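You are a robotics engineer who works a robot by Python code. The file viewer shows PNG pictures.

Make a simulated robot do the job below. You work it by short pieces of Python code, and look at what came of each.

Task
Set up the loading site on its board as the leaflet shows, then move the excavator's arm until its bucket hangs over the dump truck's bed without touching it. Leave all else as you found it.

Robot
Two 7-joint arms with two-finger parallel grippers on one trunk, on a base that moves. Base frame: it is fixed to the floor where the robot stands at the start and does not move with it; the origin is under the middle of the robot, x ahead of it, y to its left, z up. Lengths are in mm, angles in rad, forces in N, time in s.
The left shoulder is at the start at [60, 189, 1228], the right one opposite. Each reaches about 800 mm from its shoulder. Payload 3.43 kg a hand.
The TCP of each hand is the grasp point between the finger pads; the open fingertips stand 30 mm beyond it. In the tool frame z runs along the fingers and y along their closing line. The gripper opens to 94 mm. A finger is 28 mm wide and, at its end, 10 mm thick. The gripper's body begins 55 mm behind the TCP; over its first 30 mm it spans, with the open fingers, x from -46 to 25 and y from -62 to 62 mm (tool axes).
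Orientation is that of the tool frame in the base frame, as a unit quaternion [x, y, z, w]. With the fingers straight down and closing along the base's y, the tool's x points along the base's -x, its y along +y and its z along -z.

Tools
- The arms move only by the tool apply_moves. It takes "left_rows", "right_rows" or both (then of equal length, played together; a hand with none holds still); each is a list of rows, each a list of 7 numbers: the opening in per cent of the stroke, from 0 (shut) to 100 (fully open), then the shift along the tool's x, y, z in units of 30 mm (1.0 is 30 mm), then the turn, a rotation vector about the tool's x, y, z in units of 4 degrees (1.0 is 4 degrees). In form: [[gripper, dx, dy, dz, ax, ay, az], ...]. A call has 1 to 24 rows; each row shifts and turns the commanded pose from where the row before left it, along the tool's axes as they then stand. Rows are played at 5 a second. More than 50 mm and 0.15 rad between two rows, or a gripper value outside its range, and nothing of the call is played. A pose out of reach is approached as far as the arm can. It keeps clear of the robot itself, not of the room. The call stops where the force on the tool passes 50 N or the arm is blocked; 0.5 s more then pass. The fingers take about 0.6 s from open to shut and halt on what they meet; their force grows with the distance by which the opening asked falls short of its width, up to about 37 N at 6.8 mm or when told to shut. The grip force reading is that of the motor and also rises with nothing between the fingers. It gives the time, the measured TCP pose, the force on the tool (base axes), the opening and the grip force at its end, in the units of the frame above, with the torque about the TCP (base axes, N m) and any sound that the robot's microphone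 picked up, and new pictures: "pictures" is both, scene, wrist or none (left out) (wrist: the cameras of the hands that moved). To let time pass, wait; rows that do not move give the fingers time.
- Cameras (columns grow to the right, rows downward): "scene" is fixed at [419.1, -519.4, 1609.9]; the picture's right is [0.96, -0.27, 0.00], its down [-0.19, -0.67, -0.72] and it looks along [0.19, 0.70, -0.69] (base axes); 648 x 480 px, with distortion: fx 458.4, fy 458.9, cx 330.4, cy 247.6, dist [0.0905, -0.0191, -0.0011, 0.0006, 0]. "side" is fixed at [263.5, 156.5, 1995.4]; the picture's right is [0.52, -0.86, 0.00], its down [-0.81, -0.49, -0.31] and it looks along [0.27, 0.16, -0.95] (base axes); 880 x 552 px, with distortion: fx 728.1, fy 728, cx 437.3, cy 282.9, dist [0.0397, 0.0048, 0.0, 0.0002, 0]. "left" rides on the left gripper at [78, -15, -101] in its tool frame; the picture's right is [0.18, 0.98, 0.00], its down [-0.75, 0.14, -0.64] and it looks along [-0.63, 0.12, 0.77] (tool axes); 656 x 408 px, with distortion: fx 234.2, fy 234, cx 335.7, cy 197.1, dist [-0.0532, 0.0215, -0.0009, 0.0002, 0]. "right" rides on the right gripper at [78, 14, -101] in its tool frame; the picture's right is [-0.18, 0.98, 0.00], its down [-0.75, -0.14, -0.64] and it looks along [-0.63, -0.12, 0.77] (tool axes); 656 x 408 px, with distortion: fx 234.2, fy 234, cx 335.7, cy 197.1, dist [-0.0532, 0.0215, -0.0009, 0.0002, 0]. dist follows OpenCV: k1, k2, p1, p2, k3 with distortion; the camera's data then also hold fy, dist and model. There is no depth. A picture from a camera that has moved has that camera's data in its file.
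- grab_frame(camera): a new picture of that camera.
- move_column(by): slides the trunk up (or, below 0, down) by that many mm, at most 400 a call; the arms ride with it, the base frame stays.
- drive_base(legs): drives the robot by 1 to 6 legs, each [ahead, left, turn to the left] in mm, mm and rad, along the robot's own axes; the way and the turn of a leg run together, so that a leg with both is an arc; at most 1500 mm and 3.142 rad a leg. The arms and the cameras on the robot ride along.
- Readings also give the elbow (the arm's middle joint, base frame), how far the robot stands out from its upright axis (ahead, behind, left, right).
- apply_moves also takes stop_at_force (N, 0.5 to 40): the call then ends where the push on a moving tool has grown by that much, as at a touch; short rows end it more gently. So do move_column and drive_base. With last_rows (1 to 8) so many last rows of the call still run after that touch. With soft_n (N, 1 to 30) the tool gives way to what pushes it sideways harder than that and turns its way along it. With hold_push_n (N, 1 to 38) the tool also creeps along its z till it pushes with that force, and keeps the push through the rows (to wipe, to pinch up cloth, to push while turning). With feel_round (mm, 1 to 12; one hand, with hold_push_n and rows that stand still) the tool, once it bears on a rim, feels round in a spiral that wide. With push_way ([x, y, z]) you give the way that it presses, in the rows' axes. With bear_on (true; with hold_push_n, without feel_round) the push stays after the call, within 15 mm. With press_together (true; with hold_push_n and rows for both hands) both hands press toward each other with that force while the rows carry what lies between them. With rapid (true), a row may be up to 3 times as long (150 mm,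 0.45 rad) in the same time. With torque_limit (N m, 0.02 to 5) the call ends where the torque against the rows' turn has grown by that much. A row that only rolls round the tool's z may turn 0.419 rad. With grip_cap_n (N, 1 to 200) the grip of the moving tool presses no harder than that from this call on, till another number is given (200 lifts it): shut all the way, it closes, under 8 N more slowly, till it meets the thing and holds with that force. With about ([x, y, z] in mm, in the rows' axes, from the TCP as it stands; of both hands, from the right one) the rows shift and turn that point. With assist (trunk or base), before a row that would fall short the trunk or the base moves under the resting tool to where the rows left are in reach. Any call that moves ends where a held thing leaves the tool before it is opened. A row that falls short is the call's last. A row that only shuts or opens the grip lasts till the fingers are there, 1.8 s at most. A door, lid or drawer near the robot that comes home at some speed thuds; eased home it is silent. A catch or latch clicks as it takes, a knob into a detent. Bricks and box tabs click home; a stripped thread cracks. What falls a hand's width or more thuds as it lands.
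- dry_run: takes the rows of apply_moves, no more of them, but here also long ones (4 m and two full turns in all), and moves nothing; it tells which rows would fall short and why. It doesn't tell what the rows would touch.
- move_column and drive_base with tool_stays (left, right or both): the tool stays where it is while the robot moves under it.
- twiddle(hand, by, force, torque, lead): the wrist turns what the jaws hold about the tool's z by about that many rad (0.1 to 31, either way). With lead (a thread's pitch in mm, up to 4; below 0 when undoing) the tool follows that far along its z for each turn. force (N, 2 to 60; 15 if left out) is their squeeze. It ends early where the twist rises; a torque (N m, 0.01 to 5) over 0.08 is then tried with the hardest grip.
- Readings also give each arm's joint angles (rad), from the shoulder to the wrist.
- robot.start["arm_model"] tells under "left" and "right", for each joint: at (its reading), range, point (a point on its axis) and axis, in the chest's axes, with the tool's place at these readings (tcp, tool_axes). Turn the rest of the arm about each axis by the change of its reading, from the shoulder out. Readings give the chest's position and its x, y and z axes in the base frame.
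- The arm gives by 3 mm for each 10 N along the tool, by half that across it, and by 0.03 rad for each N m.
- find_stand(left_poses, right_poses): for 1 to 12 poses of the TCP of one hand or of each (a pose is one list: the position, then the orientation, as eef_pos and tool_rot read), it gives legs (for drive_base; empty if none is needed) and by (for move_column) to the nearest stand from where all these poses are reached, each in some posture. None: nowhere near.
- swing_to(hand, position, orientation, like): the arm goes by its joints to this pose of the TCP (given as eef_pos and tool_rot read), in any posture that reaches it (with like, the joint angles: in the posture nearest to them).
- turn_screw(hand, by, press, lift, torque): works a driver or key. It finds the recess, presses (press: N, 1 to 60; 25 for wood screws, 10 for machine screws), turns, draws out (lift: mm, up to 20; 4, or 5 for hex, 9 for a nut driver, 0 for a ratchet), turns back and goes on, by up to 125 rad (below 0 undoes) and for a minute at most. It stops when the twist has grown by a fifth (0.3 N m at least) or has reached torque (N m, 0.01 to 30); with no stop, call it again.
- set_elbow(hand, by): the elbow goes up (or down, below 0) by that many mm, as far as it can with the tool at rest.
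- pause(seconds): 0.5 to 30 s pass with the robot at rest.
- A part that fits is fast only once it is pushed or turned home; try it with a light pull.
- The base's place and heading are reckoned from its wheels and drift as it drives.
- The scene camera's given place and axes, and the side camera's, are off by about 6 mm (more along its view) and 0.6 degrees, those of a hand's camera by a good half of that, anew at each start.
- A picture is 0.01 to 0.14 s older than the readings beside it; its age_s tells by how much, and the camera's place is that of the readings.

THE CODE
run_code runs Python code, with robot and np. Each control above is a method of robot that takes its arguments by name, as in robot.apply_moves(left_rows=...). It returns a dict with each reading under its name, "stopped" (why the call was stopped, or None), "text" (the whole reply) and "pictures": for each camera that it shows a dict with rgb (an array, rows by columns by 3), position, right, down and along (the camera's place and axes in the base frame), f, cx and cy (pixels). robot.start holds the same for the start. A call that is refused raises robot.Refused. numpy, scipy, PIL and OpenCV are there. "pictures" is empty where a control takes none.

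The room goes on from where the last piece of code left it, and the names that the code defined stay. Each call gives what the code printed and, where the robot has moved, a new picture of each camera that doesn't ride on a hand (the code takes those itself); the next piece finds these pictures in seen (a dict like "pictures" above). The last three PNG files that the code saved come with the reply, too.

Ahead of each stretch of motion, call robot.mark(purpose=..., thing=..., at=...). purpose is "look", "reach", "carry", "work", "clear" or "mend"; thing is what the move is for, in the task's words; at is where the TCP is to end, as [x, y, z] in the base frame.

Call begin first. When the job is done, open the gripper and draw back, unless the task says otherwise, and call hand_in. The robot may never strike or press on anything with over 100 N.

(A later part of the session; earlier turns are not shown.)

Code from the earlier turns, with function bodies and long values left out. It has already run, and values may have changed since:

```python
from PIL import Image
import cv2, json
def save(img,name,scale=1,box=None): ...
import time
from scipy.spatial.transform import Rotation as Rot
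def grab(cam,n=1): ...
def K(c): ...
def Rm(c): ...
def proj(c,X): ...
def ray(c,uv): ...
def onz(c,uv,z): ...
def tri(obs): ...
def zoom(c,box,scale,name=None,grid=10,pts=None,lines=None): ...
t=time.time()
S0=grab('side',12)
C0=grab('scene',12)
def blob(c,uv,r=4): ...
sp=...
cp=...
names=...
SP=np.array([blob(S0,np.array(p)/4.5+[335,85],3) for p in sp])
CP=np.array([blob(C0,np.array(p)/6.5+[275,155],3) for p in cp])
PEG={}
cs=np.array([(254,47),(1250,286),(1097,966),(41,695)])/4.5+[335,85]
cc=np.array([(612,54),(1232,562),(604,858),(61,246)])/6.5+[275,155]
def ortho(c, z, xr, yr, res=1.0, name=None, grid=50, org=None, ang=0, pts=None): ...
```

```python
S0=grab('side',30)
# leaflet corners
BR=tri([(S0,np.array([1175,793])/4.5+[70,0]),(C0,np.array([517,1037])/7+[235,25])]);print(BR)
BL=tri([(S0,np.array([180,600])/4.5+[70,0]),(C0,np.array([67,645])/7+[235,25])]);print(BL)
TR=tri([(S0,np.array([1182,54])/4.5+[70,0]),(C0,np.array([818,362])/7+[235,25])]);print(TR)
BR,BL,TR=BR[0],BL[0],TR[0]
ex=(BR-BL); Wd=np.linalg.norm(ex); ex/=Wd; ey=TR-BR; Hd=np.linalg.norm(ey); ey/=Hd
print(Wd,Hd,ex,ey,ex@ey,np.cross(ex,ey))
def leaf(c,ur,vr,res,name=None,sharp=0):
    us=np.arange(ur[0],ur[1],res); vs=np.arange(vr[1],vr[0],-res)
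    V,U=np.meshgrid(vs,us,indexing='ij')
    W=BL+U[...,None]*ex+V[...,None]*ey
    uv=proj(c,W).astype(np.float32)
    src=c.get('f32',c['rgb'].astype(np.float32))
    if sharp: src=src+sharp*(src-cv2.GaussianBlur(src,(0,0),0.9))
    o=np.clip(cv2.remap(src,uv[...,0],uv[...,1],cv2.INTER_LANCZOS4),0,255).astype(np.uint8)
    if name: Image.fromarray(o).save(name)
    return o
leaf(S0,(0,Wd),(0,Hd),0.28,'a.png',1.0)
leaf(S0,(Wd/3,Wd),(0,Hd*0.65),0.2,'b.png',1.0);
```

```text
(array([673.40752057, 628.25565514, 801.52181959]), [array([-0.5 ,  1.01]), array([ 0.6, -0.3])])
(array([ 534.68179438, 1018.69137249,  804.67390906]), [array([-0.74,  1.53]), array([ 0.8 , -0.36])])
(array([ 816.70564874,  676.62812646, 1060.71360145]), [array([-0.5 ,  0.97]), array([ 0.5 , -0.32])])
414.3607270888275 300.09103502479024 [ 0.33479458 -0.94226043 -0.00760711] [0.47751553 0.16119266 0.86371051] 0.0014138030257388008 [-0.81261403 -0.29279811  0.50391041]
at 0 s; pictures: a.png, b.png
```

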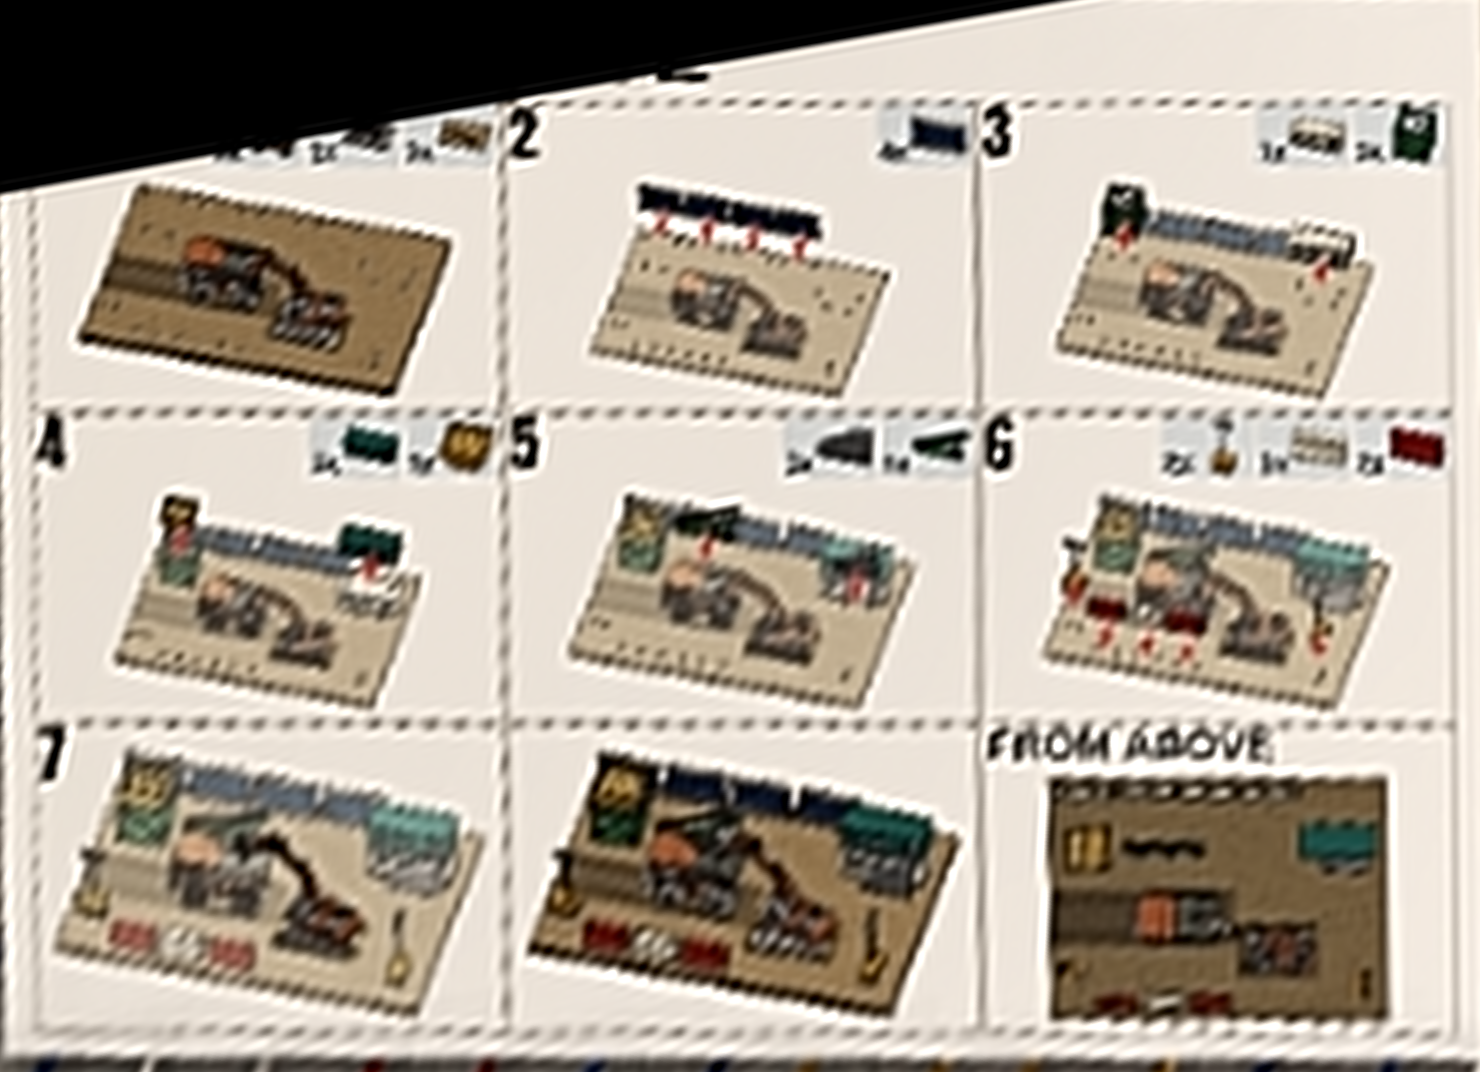

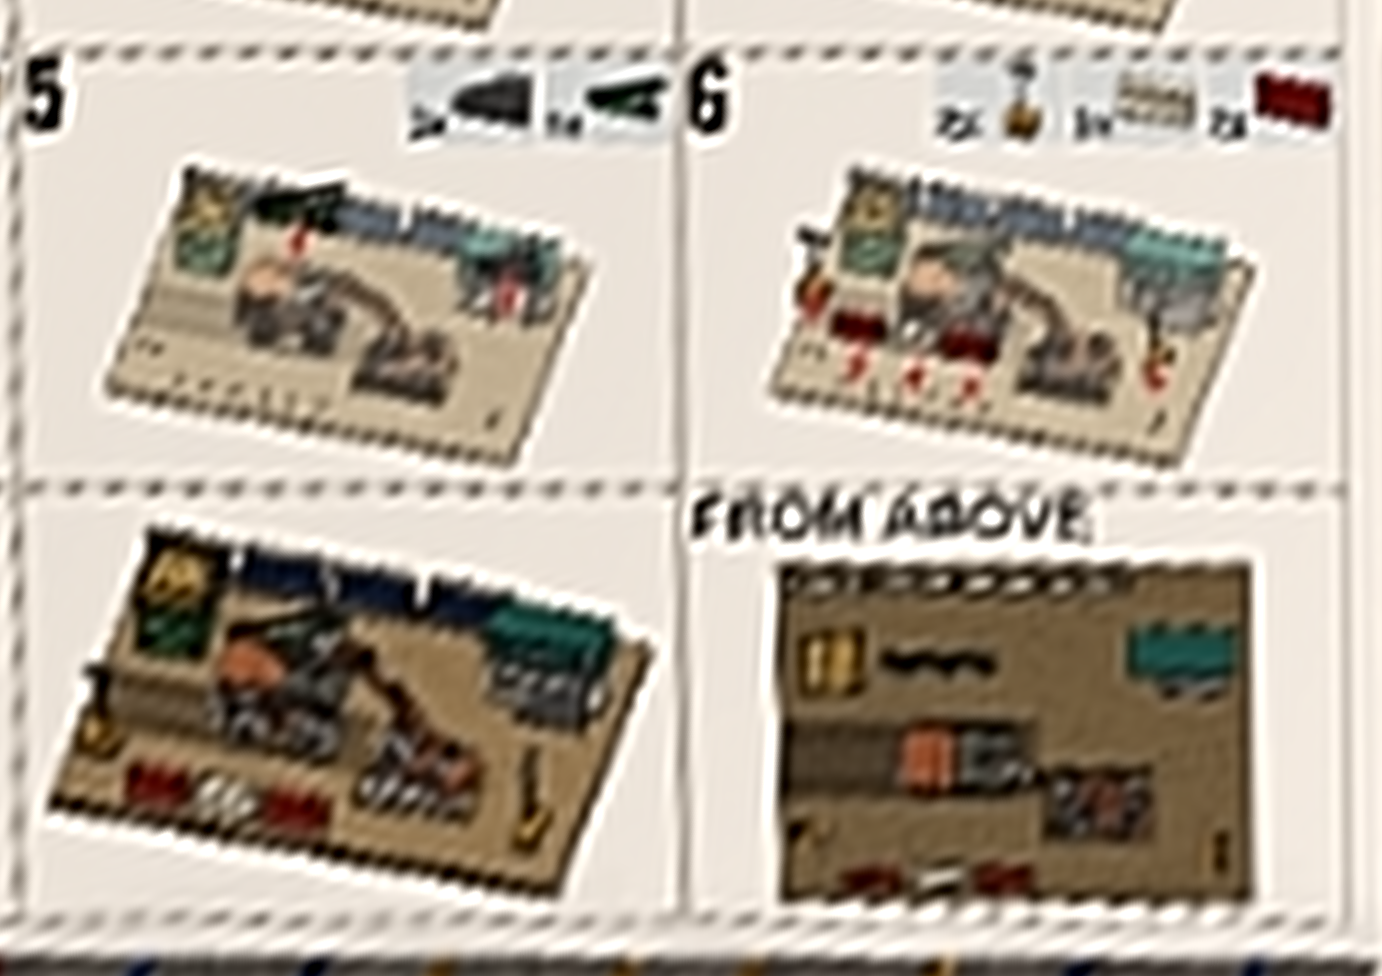

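```python
AM=robot.start['arm_model']
def fk(hand,q,all_=False):
    m=AM[hand]; T=np.eye(4); pts=[]
    for i in range(7):
        a=np.array(m['axis'][i],float); a/=np.linalg.norm(a); p=np.array(m['point'][i],float)
        pts.append(T[:3,:3]@p+T[:3,3])
        Rr=Rot.from_rotvec(a*(q[i]-m['at'][i])).as_matrix()
        Ti=np.eye(4); Ti[:3,:3]=Rr; Ti[:3,3]=p-Rr@p
        T=T@Ti
    pos=T[:3,:3]@np.array(m['tcp'])+T[:3,3]; Rt=T[:3,:3]@np.array(m['tool_axes']).T
    return (pos,Rt,np.array(pts)) if all_ else (pos,Rt)
for q in ([0,0,0,0,0,0,0],[0,np.pi/2,0,0.035,0,0,0],[0,np.pi/2,-0.45,0.035,0,0,0],[0,1.9,-0.45,0.035,0,0,0]):
    p,Rt,pts=fk('left',q,True); print(q,p.round(),Rt[:,2].round(2),pts.round().tolist(), np.linalg.norm(pts[5]-pts[1]))
TH=np.arctan2(PEG['f4b'][0]-PEG['f1a'][0],PEG['f1a'][1]-PEG['f4b'][1]); print(np.degrees(TH))
def Rtool(yaw,tilt=0,roll=0):
    # yaw: heading of the hand; tilt: fingers lean forward (along the heading); roll: about the fingers
    return Rot.from_euler('z',yaw)*Rot.from_euler('y',-tilt)*Rot.from_quat([0,1,0,0])*Rot.from_euler('z',roll)
for nm,p in [('truck',[755,420,850]),('f1',[860,575,845]),('f4',[925,350,845]),('fence_far',[1020,-150,845]),('red',[1020,-230,820])]:
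    for tilt in (0,20,40):
        pose=list(p)+list(Rtool(TH,np.radians(tilt)).as_quat())
        for h in ('left','right'):
            try:
                r=robot.find_stand(**{h+'_poses':[pose]}); print(nm,tilt,h,r['text'].replace('\n',' | '))
            except Exception as e: print(nm,tilt,h,e)
```

```text
[0, 0, 0, 0, 0, 0, 0] [ 57. 190. 793.] [-0.  0.  1.] [[58.0, 190.0, -100.0], [58.0, 190.0, 0.0], [58.0, 190.0, 159.0], [93.0, 190.0, 318.0], [58.0, 190.0, 404.0], [58.0, 190.0, 588.0], [57.0, 190.0, 658.0]] 587.9305352461977
[0, 1.5707963267948966, 0, 0.035, 0, 0, 0] [852. 190. -15.] [ 1.    0.   -0.03] [[58.0, 190.0, -100.0], [58.0, 190.0, 0.0], [217.0, 190.0, 1.0], [376.0, 190.0, -34.0], [464.0, 190.0, -2.0], [647.0, 190.0, -8.0], [717.0, 190.0, -11.0]] 589.0562458085307
[0, 1.5707963267948966, -0.45, 0.035, 0, 0, 0] [796. 190. 263.] [0.91 0.   0.4 ] [[58.0, 190.0, -100.0], [58.0, 190.0, 0.0], [217.0, 190.0, 1.0], [375.0, 190.0, 39.0], [440.0, 190.0, 105.0], [608.0, 190.0, 180.0], [672.0, 190.0, 208.0]] 578.5132052859068
[0, 1.9, -0.45, 0.035, 0, 0, 0] [841. 190.  10.] [1.   0.   0.09] [[58.0, 190.0, -100.0], [58.0, 190.0, 0.0], [209.0, 190.0, -51.0], [370.0, 190.0, -66.0], [454.0, 190.0, -24.0], [637.0, 190.0, -8.0], [707.0, 190.0, -2.0]] 578.5132052859067
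15.949114846351012
truck 0 left legs: [[75.0, 300.0, 0.0], [0.0, 0.0, -1.047]] | by: -100.0
truck 0 right legs: [[75.0, 225.0, 0.0], [0.0, 0.0, 1.571]] | by: -100.0
truck 20 left legs: [[75.0, 150.0, 0.0], [0.0, 0.0, -1.047]] | by: -100.0
truck 20 right legs: [[75.0, 150.0, 0.0], [0.0, 0.0, 1.571]] | by: -100.0
truck 40 left legs: [[75.0, 75.0, 0.0], [0.0, 0.0, -0.262]] | by: -200.0
truck 40 right legs: [[75.0, 375.0, 0.0], [0.0, 0.0, 0.262]] | by: -200.0
f1 0 left legs: None | by: None
f1 0 right legs: None | by: None
f1 20 left legs: None | by: None
f1 20 right legs: None | by: None
f1 40 left legs: [[75.0, 300.0, 0.0], [0.0, 0.0, -1.047]] | by: -200.0
f1 40 right legs: [[75.0, 225.0, 0.0], [0.0, 0.0, 1.571]] | by: -200.0
f4 0 left legs: None | by: None
f4 0 right legs: None | by: None
f4 20 left legs: None | by: None
f4 20 right legs: None | by: None
f4 40 left legs: [[150.0, 0.0, 0.0], [0.0, 0.0, -1.047]] | by: -200.0
f4 40 right legs: [[150.0, 0.0, 0.0], [0.0, 0.0, 1.571]] | by: -200.0
fence_far 0 left legs: [[1050.0, -825.0, 0.0], [0.0, 0.0, 0.262]] | by: -200.0
fence_far 0 right legs: None | by: None
fence_far 20 left legs: [[225.0, -225.0, 0.0], [0.0, 0.0, -1.047]] | by: -200.0
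fence_far 20 right legs: None | by: None
fence_far 40 left legs: [[225.0, -225.0, 0.0], [0.0, 0.0, -1.047]] | by: -200.0
fence_far 40 right legs: [[225.0, -300.0, 0.0], [0.0, 0.0, 1.571]] | by: -200.0
red 0 left legs: [[1050.0, -825.0, 0.0], [0.0, 0.0, 0.262]] | by: 0.0
red 0 right legs: None | by: None
red 20 left legs: [[825.0, -900.0, 0.0], [0.0, 0.0, 0.262]] | by: -200.0
red 20 right legs: None | by: None
red 40 left legs: [[225.0, -300.0, 0.0], [0.0, 0.0, -1.047]] | by: -200.0
red 40 right legs: [[225.0, -300.0, 0.0], [0.0, 0.0, 1.571]] | by: -200.0
at 0 s; pictures: scene, side
```

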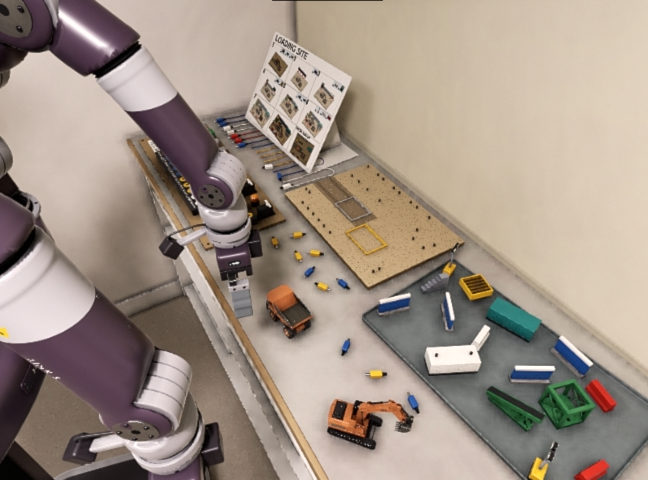

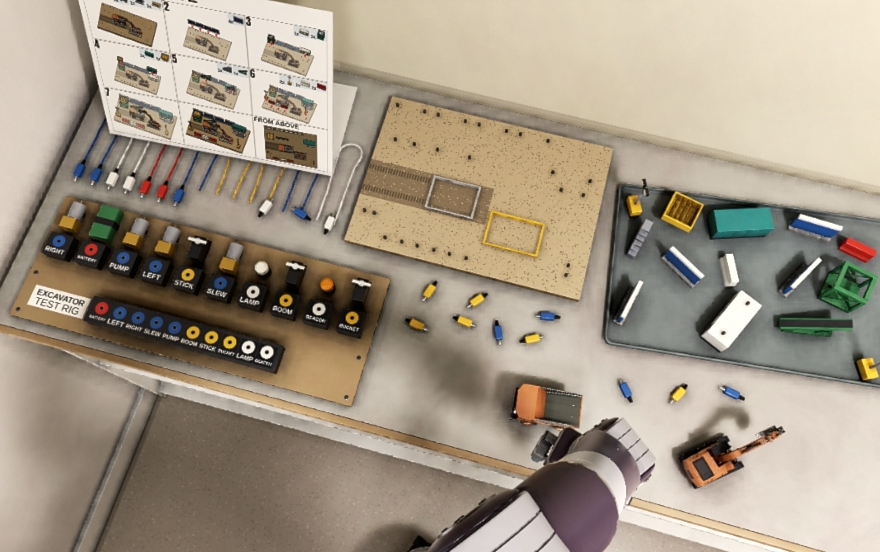

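```python
zoom(S0,(0,300,660,552),2.2,'a.png',grid=20)
zoom(C0,(0,220,340,480),3.8,'b.png',grid=20)
R0=grab('right',6); L0=grab('left',6)
save(np.vstack([L0['rgb'][:200][::-1,::-1],R0['rgb'][:300][::-1,::-1]]),'c.png',2.2)
cT,sT=np.cos(TH),np.sin(TH)
def uv_(p): return np.array([p[0]*cT+p[1]*sT,-p[0]*sT+p[1]*cT]+list(p[2:]))
def xy_(p): return np.array([p[0]*cT-p[1]*sT,p[0]*sT+p[1]*cT]+list(p[2:]))
for n in PEG: print(n,uv_(PEG[n]).round(1))
```

```text
f1a [986.  342.5 812.8]
f1b [985.5 290.3 813.8]
f2a [985.5 264.  813.8]
f2b [985.9 212.5 813.1]
f3a [985.3 186.3 813.7]
f3b [986.1 134.9 812.6]
f4a [986.4 108.8 812.3]
f4b [986.   57.1 812.5]
tw_a [915.6 326.1 814.9]
tw_b [915.3 289.9 815.3]
cv_a [915.9 246.7 814. ]
cv_b [916.4 186.9 812.8]
of_a [926.5  35.1 812.4]
of_b [926.7 -32.7 812. ]
st_a [896.   13.3 813.2]
st_b [896.3 -26.6 813.4]
l1a [771.7 341.7 804.6]
l1b [761.7 319.8 823.3]
b1a [726.7 290.2 814.9]
b1b [726.3 259.9 815.1]
b2a [726.2 231.9 815.4]
b2b [726.3 201.9 815.1]
b3a [726.  174.1 815.1]
b3b [726.4 144.3 814.2]
l2a [759.3 -28.4 813.9]
l2b [741.5 -28.3 813.8]
at 0 s; pictures: a.png, b.png, c.png
```

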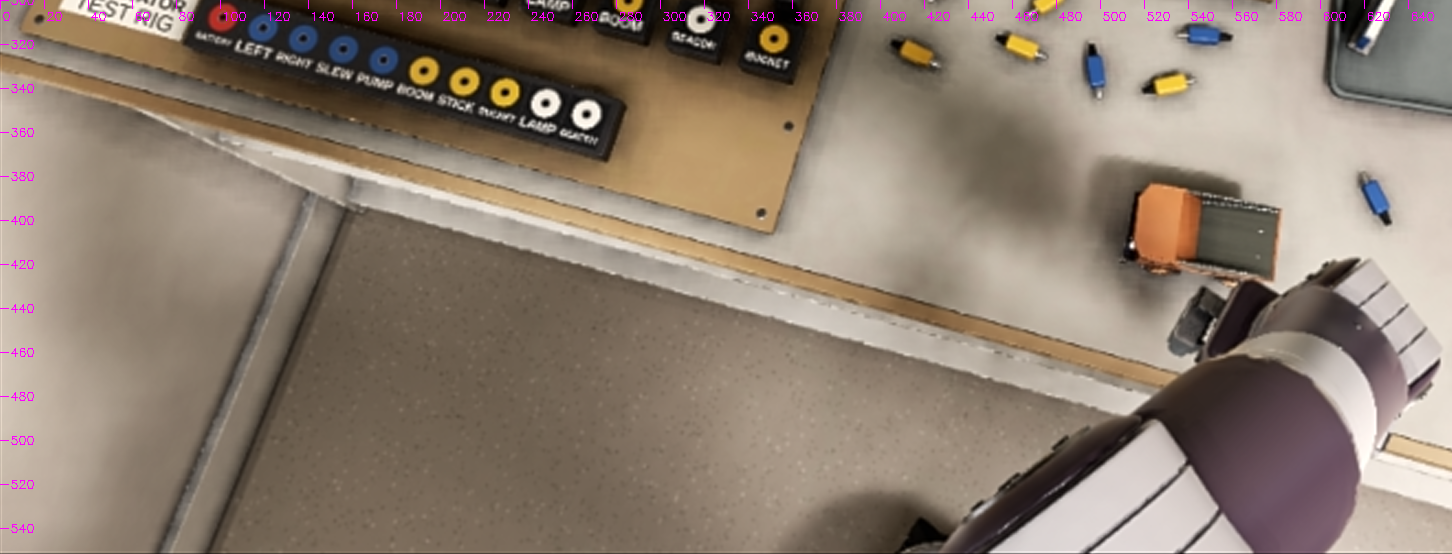

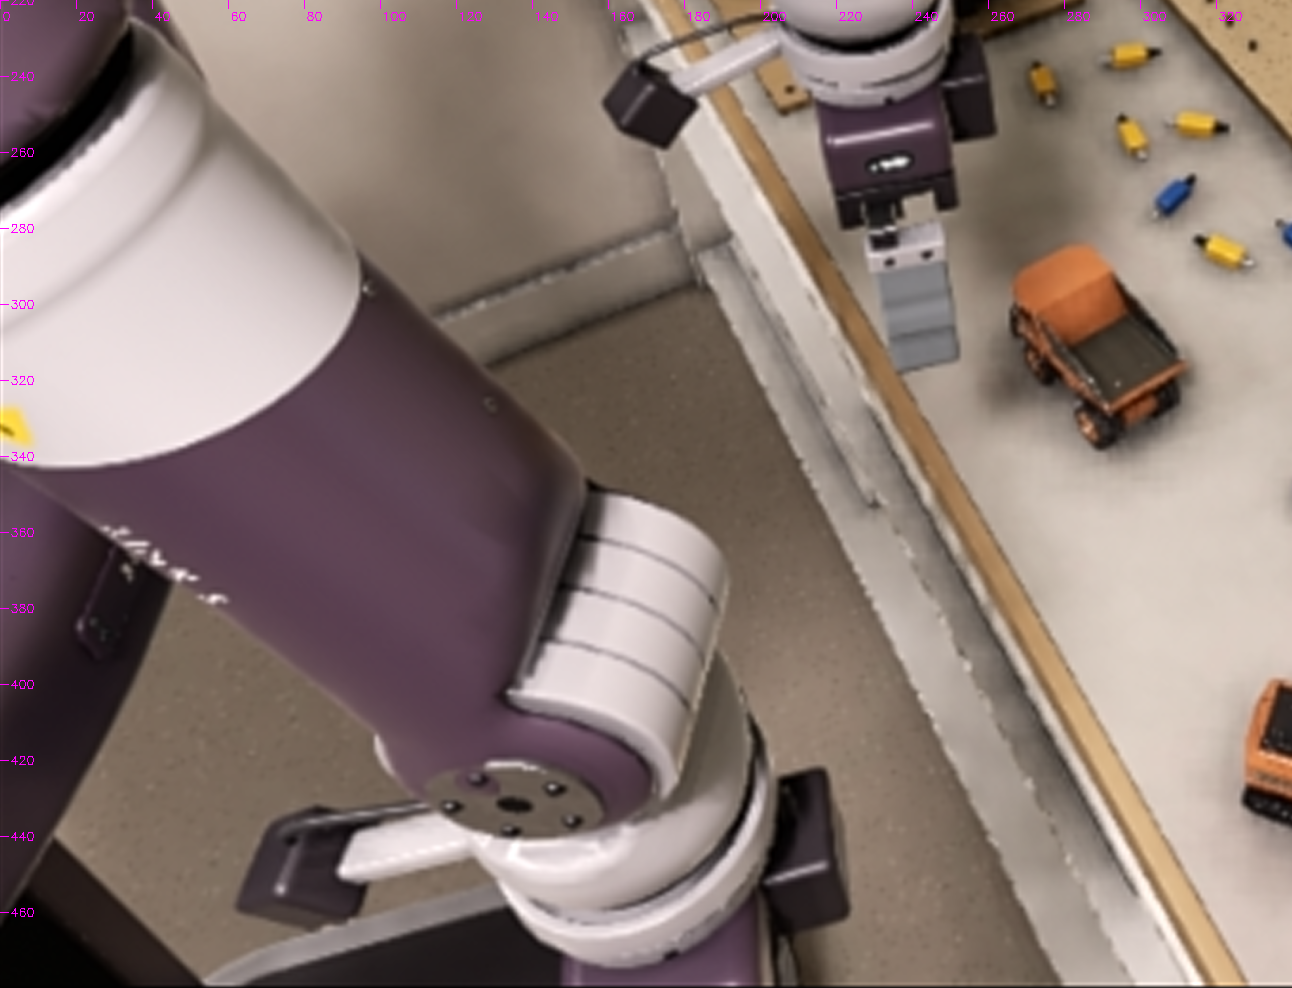

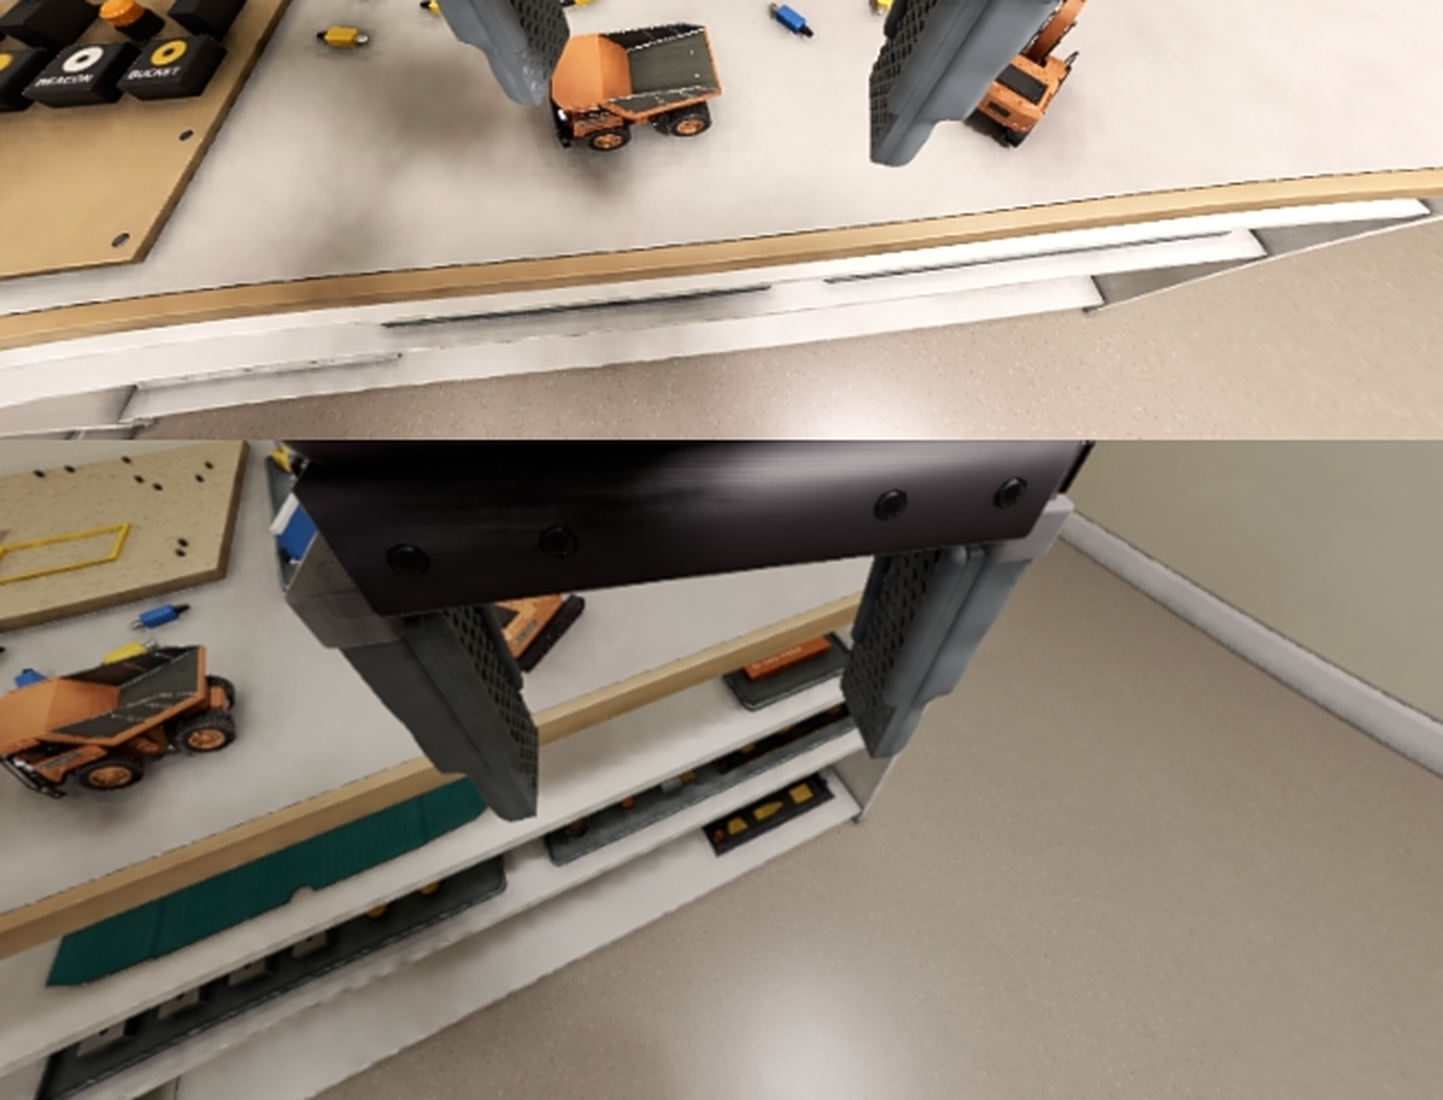

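```python
def line_uz(obs):
    A=[];b=[]
    for c,uv in obs:
        d=uv_(ray(c,uv)); o=uv_(c['position']); n=np.array([d[2],-d[0]]); n/=np.linalg.norm(n)
        A.append(n); b.append(n@np.array([o[0],o[2]]))
    A=np.array(A);b=np.array(b); s=np.linalg.lstsq(A,b,rcond=None)[0]; return s.round(1),(A@s-b).round(1)
Lp=lambda x,y:(655-x/2.2,199-y/2.2)
Rp=lambda x,y:(655-x/2.2,299-(y-440)/2.2)
Sp=lambda x,y:(x/2.2,300+y/2.2)
Cp=lambda x,y:(x/3.8,220+y/3.8)
print('lowest shelf front',line_uz([(L0,Lp(700,358)),(R0,Rp(600,960)),(S0,Sp(700,301)),(C0,Cp(880,610))]))
print('table top edge',line_uz([(L0,Lp(700,249)),(R0,Rp(200,857)),(S0,Sp(700,251)),(C0,Cp(1000,545))]))
print('table edge low',line_uz([(L0,Lp(700,276)),(R0,Rp(200,885)),(S0,Sp(700,266)),(C0,Cp(1000,590))]))
# base outline guesses
for z in (200,300,400): print(z,onz(C0,Cp(210,975),z).round(),onz(C0,Cp(490,885),z).round(),onz(C0,Cp(795,975),z).round())
# probe stands
for u in (880,900,920,940,960,985):
  for t,yaw,roll in ((0,0,0),(20,np.pi/2,0),(40,np.pi/2,0),(20,0,0),(30,0,0)):
    pose=list(xy_([u,200,850]))+list(Rtool(TH+yaw,np.radians(t),roll).as_quat())
    r=robot.find_stand(left_poses=[pose]); 
    lg=r.get('legs'); print(u,t,round(yaw,2),lg, r.get('by'), uv_(lg[0][:2]).round() if lg else None)
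```

```text
lowest shelf front (array([426.8, -18.1]), array([-1.2,  0. ,  0.7,  0.5]))
table top edge (array([412. , 788.1]), array([ 1.1, -0.6, -2.2,  1.6]))
table edge low (array([402.3, 771.6]), array([-1. , -0.2, -1.5,  2.7]))
200 [-191.  202.  200.] [  2. 210. 200.] [223.  75. 200.]
300 [-148.  151.  300.] [ 31. 158. 300.] [237.  33. 300.]
400 [-105.  100.  400.] [ 61. 107. 400.] [251.  -9. 400.]
880 0 0 [[75.0, 300.0, 0.0], [0.0, 0.0, -1.047]] -100.0 [155. 268.]
880 20 1.57 [[75.0, 300.0, 0.0], [0.0, 0.0, -1.047]] -200.0 [155. 268.]
880 40 1.57 [[150.0, 0.0, 0.0], [0.0, 0.0, -1.047]] -200.0 [144. -41.]
880 20 0 [[75.0, 300.0, 0.0], [0.0, 0.0, -1.047]] -100.0 [155. 268.]
880 30 0 [[75.0, 150.0, 0.0], [0.0, 0.0, -1.047]] -200.0 [113. 124.]
900 0 0 None None None
900 20 1.57 None None None
900 40 1.57 None None None
900 20 0 [[75.0, 300.0, 0.0], [0.0, 0.0, -1.047]] -200.0 [155. 268.]
900 30 0 [[75.0, 225.0, 0.0], [0.0, 0.0, -1.047]] -100.0 [134. 196.]
920 0 0 None None None
920 20 1.57 None None None
920 40 1.57 None None None
920 20 0 [[75.0, 300.0, 0.0], [0.0, 0.0, -1.047]] -200.0 [155. 268.]
920 30 0 [[75.0, 300.0, 0.0], [0.0, 0.0, -1.047]] -100.0 [155. 268.]
940 0 0 None None None
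940 20 1.57 None None None
940 40 1.57 None None None
940 20 0 [[75.0, 300.0, 0.0], [0.0, 0.0, -1.047]] -200.0 [155. 268.]
940 30 0 [[75.0, 300.0, 0.0], [0.0, 0.0, -1.047]] -200.0 [155. 268.]
960 0 0 None None None
960 20 1.57 None None None
960 40 1.57 None None None
960 20 0 [[75.0, 300.0, 0.0], [0.0, 0.0, -1.047]] -200.0 [155. 268.]
960 30 0 [[75.0, 300.0, 0.0], [0.0, 0.0, -1.047]] -200.0 [155. 268.]
985 0 0 None None None
985 20 1.57 None None None
985 40 1.57 None None None
985 20 0 None None None
985 30 0 [[75.0, 300.0, 0.0], [0.0, 0.0, -1.047]] -200.0 [155. 268.]
at 0 s; pictures: scene, side
```

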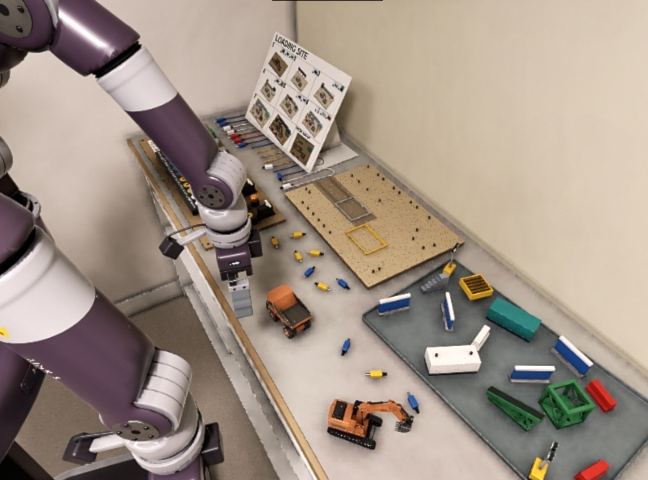

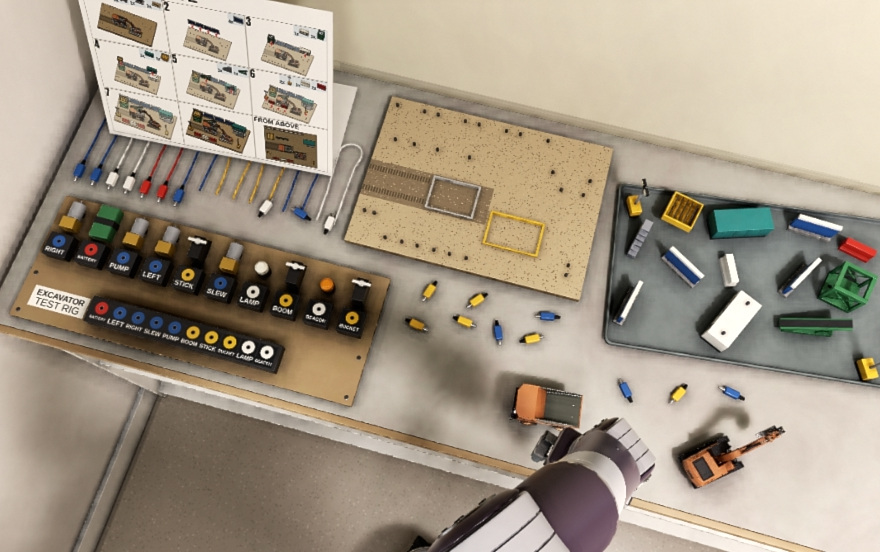

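```python
print('left wall',[uv_(onz(S0,Sp(*p),0)).round() for p in [(350,212),(215,548)]],[uv_(onz(C0,Cp(*p),0)).round() for p in [(700,288),(490,368)]])
print('right wall',[uv_(onz(R0,Rp(*p),0)).round() for p in [(1060,530),(1440,775)]], 'table end',uv_(onz(R0,Rp(858,822),0)).round())
print('back edge',line_uz([(S0,np.array([900,125])/4.5+[335,85]),(C0,np.array([900,243])/6.5+[275,155])]), uv_(onz(S0,np.array([900,125])/4.5+[335,85],800)).round())
def T2(a,b):
    X,e=tri([(S0,np.array(a)/4.5+[590,160]),(C0,np.array(b)/4.5+[350,240])]); return uv_(X).round(1),np.abs(e).max()
for n,a,b in [('fA top far',(230,545),(268,245)),('fA top near',(148,705),(135,277)),
 ('fB top L',(368,395),(438,238)),('fB top R',(508,527),(461,355)),
 ('fC top L',(945,252),(950,437)),('fC top R',(1135,307),(1085,557)),
 ('fD top near',(908,573),(743,572)),('fD top far',(1037,445),(920,572)),
 ('office top',(683,587),(560,472)),('office top',(773,655),(590,550)),('office top',(622,845),(362,563)),('office top',(530,773),(345,483)),('office bot',(592,862),(357,603)),
 ('teal',(557,225),(667,258)),('teal',(810,214),(863,366)),('teal',(828,305),(822,415)),('teal',(573,318),(627,305)),
 ('hopper',(387,142),(587,153)),('hopper',(515,203),(645,222)),('hopper',(453,302),(548,245)),('hopper',(327,240),(492,175)),
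 ('tower',(1155,457),(1010,627)),('tower',(1297,522),(1103,745)),('tower',(1245,643),(982,781)),('tower',(1103,575),(892,660)),('tower bot',(1160,688),(935,850)),
 ('lamp top',(250,125),(475,35)),('stairs top',(258,295),(422,162)),('conv hi',(1182,735),(865,797)),('conv lo',(855,730),(628,667))]:
    print(n,*T2(a,b))
```

```text
left wall [array([419., 897.,  -0.]), array([ 18., 898.,   0.])] [array([409., 895.,   0.]), array([172., 904.,   0.])]
right wall [array([  991., -2206.,     0.]), array([ -109., -2168.,     0.])] table end [ 426. -830.    0.]
back edge (array([1080.2,  746.5]), array([-0., -0.])) [1047.   91.  800.]
fA top far [ 751.3 -148.8  843.3] 1.18
fA top near [ 683.9 -131.3  843.1] 0.78
fB top L [ 823.4 -187.9  843.5] 0.94
fB top R [ 785.1 -246.   842.8] 1.05
fC top L [ 937.7 -387.4  840.4] 1.09
fC top R [ 930.9 -455.4  844.4] 1.16
fD top near [ 806.6 -389.1  841.6] 0.49
fD top far [ 866.5 -426.6  845.2] 0.84
office top [ 781.6 -312.9  836.6] 0.8
office top [ 764.1 -347.8  836.5] 0.74
office top [ 677.3 -304.2  838.5] 1.26
office top [ 696.6 -269.5  837.6] 0.7
office bot [ 679.  -305.3  806.7] 1.0
teal [ 916.2 -248.2  832.7] 0.86
teal [ 944.5 -339.5  832.5] 1.25
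teal [ 906.5 -349.6  834.5] 1.71
teal [ 878.8 -259.5  833.1] 1.09
hopper [ 932.5 -179.4  835.1] 1.09
hopper [ 918.  -229.8  839.6] 0.67
hopper [ 872.3 -214.2  835.3] 1.21
hopper [ 885.6 -164.2  832.1] 1.89
tower [ 867.6 -463.2  855.6] 0.82
tower [ 854.1 -512.8  857.1] 1.16
tower [ 803.6 -499.5  856.4] 1.0
tower [ 816.9 -449.7  855.3] 0.99
tower bot [ 803.5 -500.   800.4] 0.56
lamp top [ 900.1 -118.9  884.4] 0.74
stairs top [ 855.5 -142.5  837.5] 1.05
conv hi [ 763.5 -482.   854.5] 1.37
conv lo [ 751.7 -388.3  814.2] 0.89
at 0 s; pictures: none, as the robot has not moved
```

```python
ST={'r':robot.start}
LOG=[]
def upd(r):
    ST['r']=r; return r
def pose(h='left'):
    r=ST['r']; return np.array(r[h+'_eef_pos'],float),Rot.from_quat(r[h+'_tool_rot'])
def show(r=None,h='left'):
    r=r or ST['r']; p=np.array(r[h+'_eef_pos']); R_=Rot.from_quat(r[h+'_tool_rot']).as_matrix()
    b=r['robot x, y, heading']
    print('t',r['t'],'stop',r['stopped'],'| tcp uvz',uv_(p).round(1),'z',uv_(R_[:,2]).round(3),'y',uv_(R_[:,1]).round(3),'| F',uv_(r[h+'_contact_force']).round(1),'M',uv_(r[h+'_moment']).round(2),'| open',r[h+'_opening'],'gf',r[h+'_grip_force'])
    print('   q',r[h+'_joint angles'],'base uv',uv_(b[:2]).round(1),'hd',round(np.degrees(b[2]-TH),2),'chest z',r['chest position'][2])
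    extra=[l for l in r['text'].split('\n') if not l.startswith(('t:','left_','right_','trunk travel','robot x','stands out','chest '))]
    if extra: print('   ',extra)
def leg_to(u,v,hd):
    x,y,h=ST['r']['robot x, y, heading']; tgt=xy_([u,v]); th=(hd+TH)-h
    d=tgt-np.array([x,y]); a=-(h+th/2)
    d=np.array([np.cos(a)*d[0]-np.sin(a)*d[1],np.sin(a)*d[0]+np.cos(a)*d[1]])/np.sinc(th/2/np.pi)
    return [float(d[0]),float(d[1]),float(th)]
lg=leg_to(130,470,-np.pi/2); print(lg)
robot.mark(purpose='look',thing='leaflet',at=[145,101,1028])
r=upd(robot.drive_base(legs=[lg])); show(); print(r['text'])
```

```text
[-319.9083538736332, 412.209636095788, -1.291431759947362]
t 3.8 stop None | tcp uvz [ 162.7   54.8 1027.5] z [ 0.001  0.006 -1.   ] y [ 1.    -0.012  0.001] | F [-0.  -0.1  0.2] M [ 0.03 -0.03  0.02] | open 94.0 gf 0.0
   q [-0.407, 0.497, 0.33, 1.784, 0.0, 0.531, 0.407] base uv [134.2 466.7] hd -90.89 chest z 1227.6
    ['cut short: leg 1']
t: 3.8
left_eef_pos: [141.4, 97.4, 1027.5]
left_tool_rot: [0.607, 0.795, 0.002, -0.002]
left_contact_force: [0.0, -0.1, 0.2]
left_moment: [0.04, -0.02, 0.02]
left_opening: 94.0
left_grip_force: 0.0
left_joint angles: [-0.407, 0.497, 0.33, 1.784, 0.0, 0.531, 0.407]
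left_elbow: [169.1, 263.1, 1447.2]
right_eef_pos: [-172.3, 107.8, 1016.8]
right_tool_rot: [0.607, 0.795, 0.002, -0.001]
right_contact_force: [-0.4, 0.2, 0.1]
right_moment: [-0.01, -0.02, 0.03]
right_opening: 94.3
right_grip_force: 0.1
right_joint angles: [0.283, 0.052, 0.775, 1.986, 0.002, 0.328, -0.283]
right_elbow: [-169.8, 231.2, 1467.3]
trunk travel left (down, up): [-800.0, 190.0]
robot x, y, heading: [0.8, 485.6, -1.308]
stands out: [467.0, 246.0, 273.0, 327.0]
chest position: [-3.6, 482.8, 1227.6]
chest axes: [[0.2646, -0.9644, -0.002], [0.9644, 0.2646, 0.0013], [-0.0008, -0.0023, 1.0]]
cut short: leg 1
at 4 s; pictures: scene, side
```

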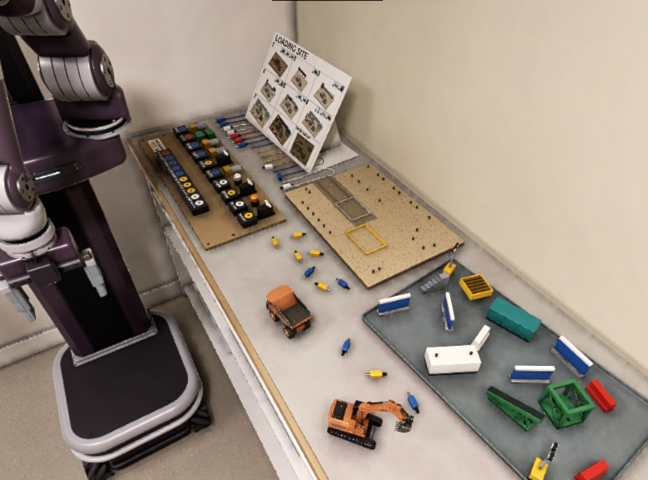

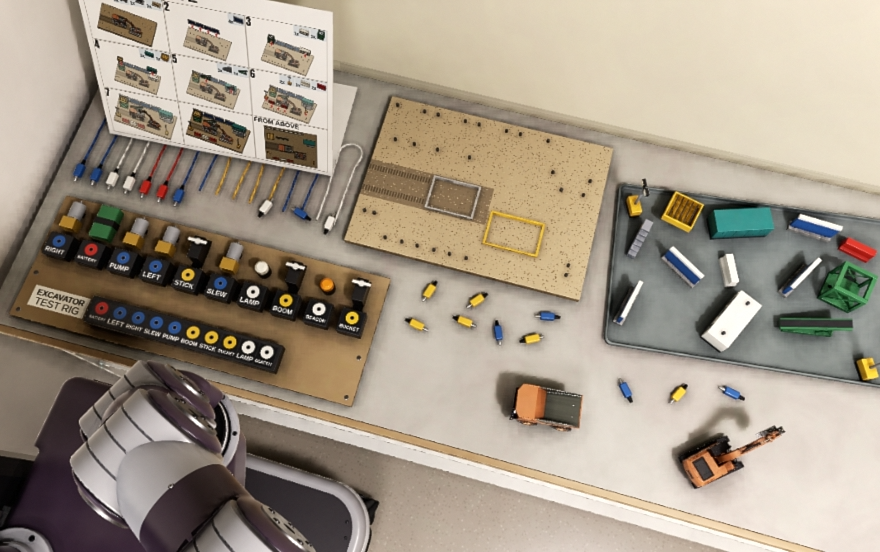

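```python
print({k:v for k,v in r.items() if k not in ('text','pictures')})
S1=grab('side',6); C1=grab('scene',6)
zoom(S1,(0,330,420,552),3.3,'a.png',grid=20)
zoom(C1,(30,280,290,480),5,'b.png',grid=20);
```

```text
{'stopped': None, 't': 3.8, 'left_eef_pos': [141.4, 97.4, 1027.5], 'left_tool_rot': [0.607, 0.795, 0.002, -0.002], 'left_contact_force': [0.0, -0.1, 0.2], 'left_moment': [0.04, -0.02, 0.02], 'left_opening': 94.0, 'left_grip_force': 0.0, 'left_joint angles': [-0.407, 0.497, 0.33, 1.784, 0.0, 0.531, 0.407], 'left_elbow': [169.1, 263.1, 1447.2], 'right_eef_pos': [-172.3, 107.8, 1016.8], 'right_tool_rot': [0.607, 0.795, 0.002, -0.001], 'right_contact_force': [-0.4, 0.2, 0.1], 'right_moment': [-0.01, -0.02, 0.03], 'right_opening': 94.3, 'right_grip_force': 0.1, 'right_joint angles': [0.283, 0.052, 0.775, 1.986, 0.002, 0.328, -0.283], 'right_elbow': [-169.8, 231.2, 1467.3], 'trunk travel left (down, up)': [-800.0, 190.0], 'robot x, y, heading': [0.8, 485.6, -1.308], 'stands out': [467.0, 246.0, 273.0, 327.0], 'chest position': [-3.6, 482.8, 1227.6], 'chest axes': [[0.2646, -0.9644, -0.002], [0.9644, 0.2646, 0.0013], [-0.0008, -0.0023, 1.0]], 'cut short': 'leg 1'}
at 4 s; pictures: a.png, b.png
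```

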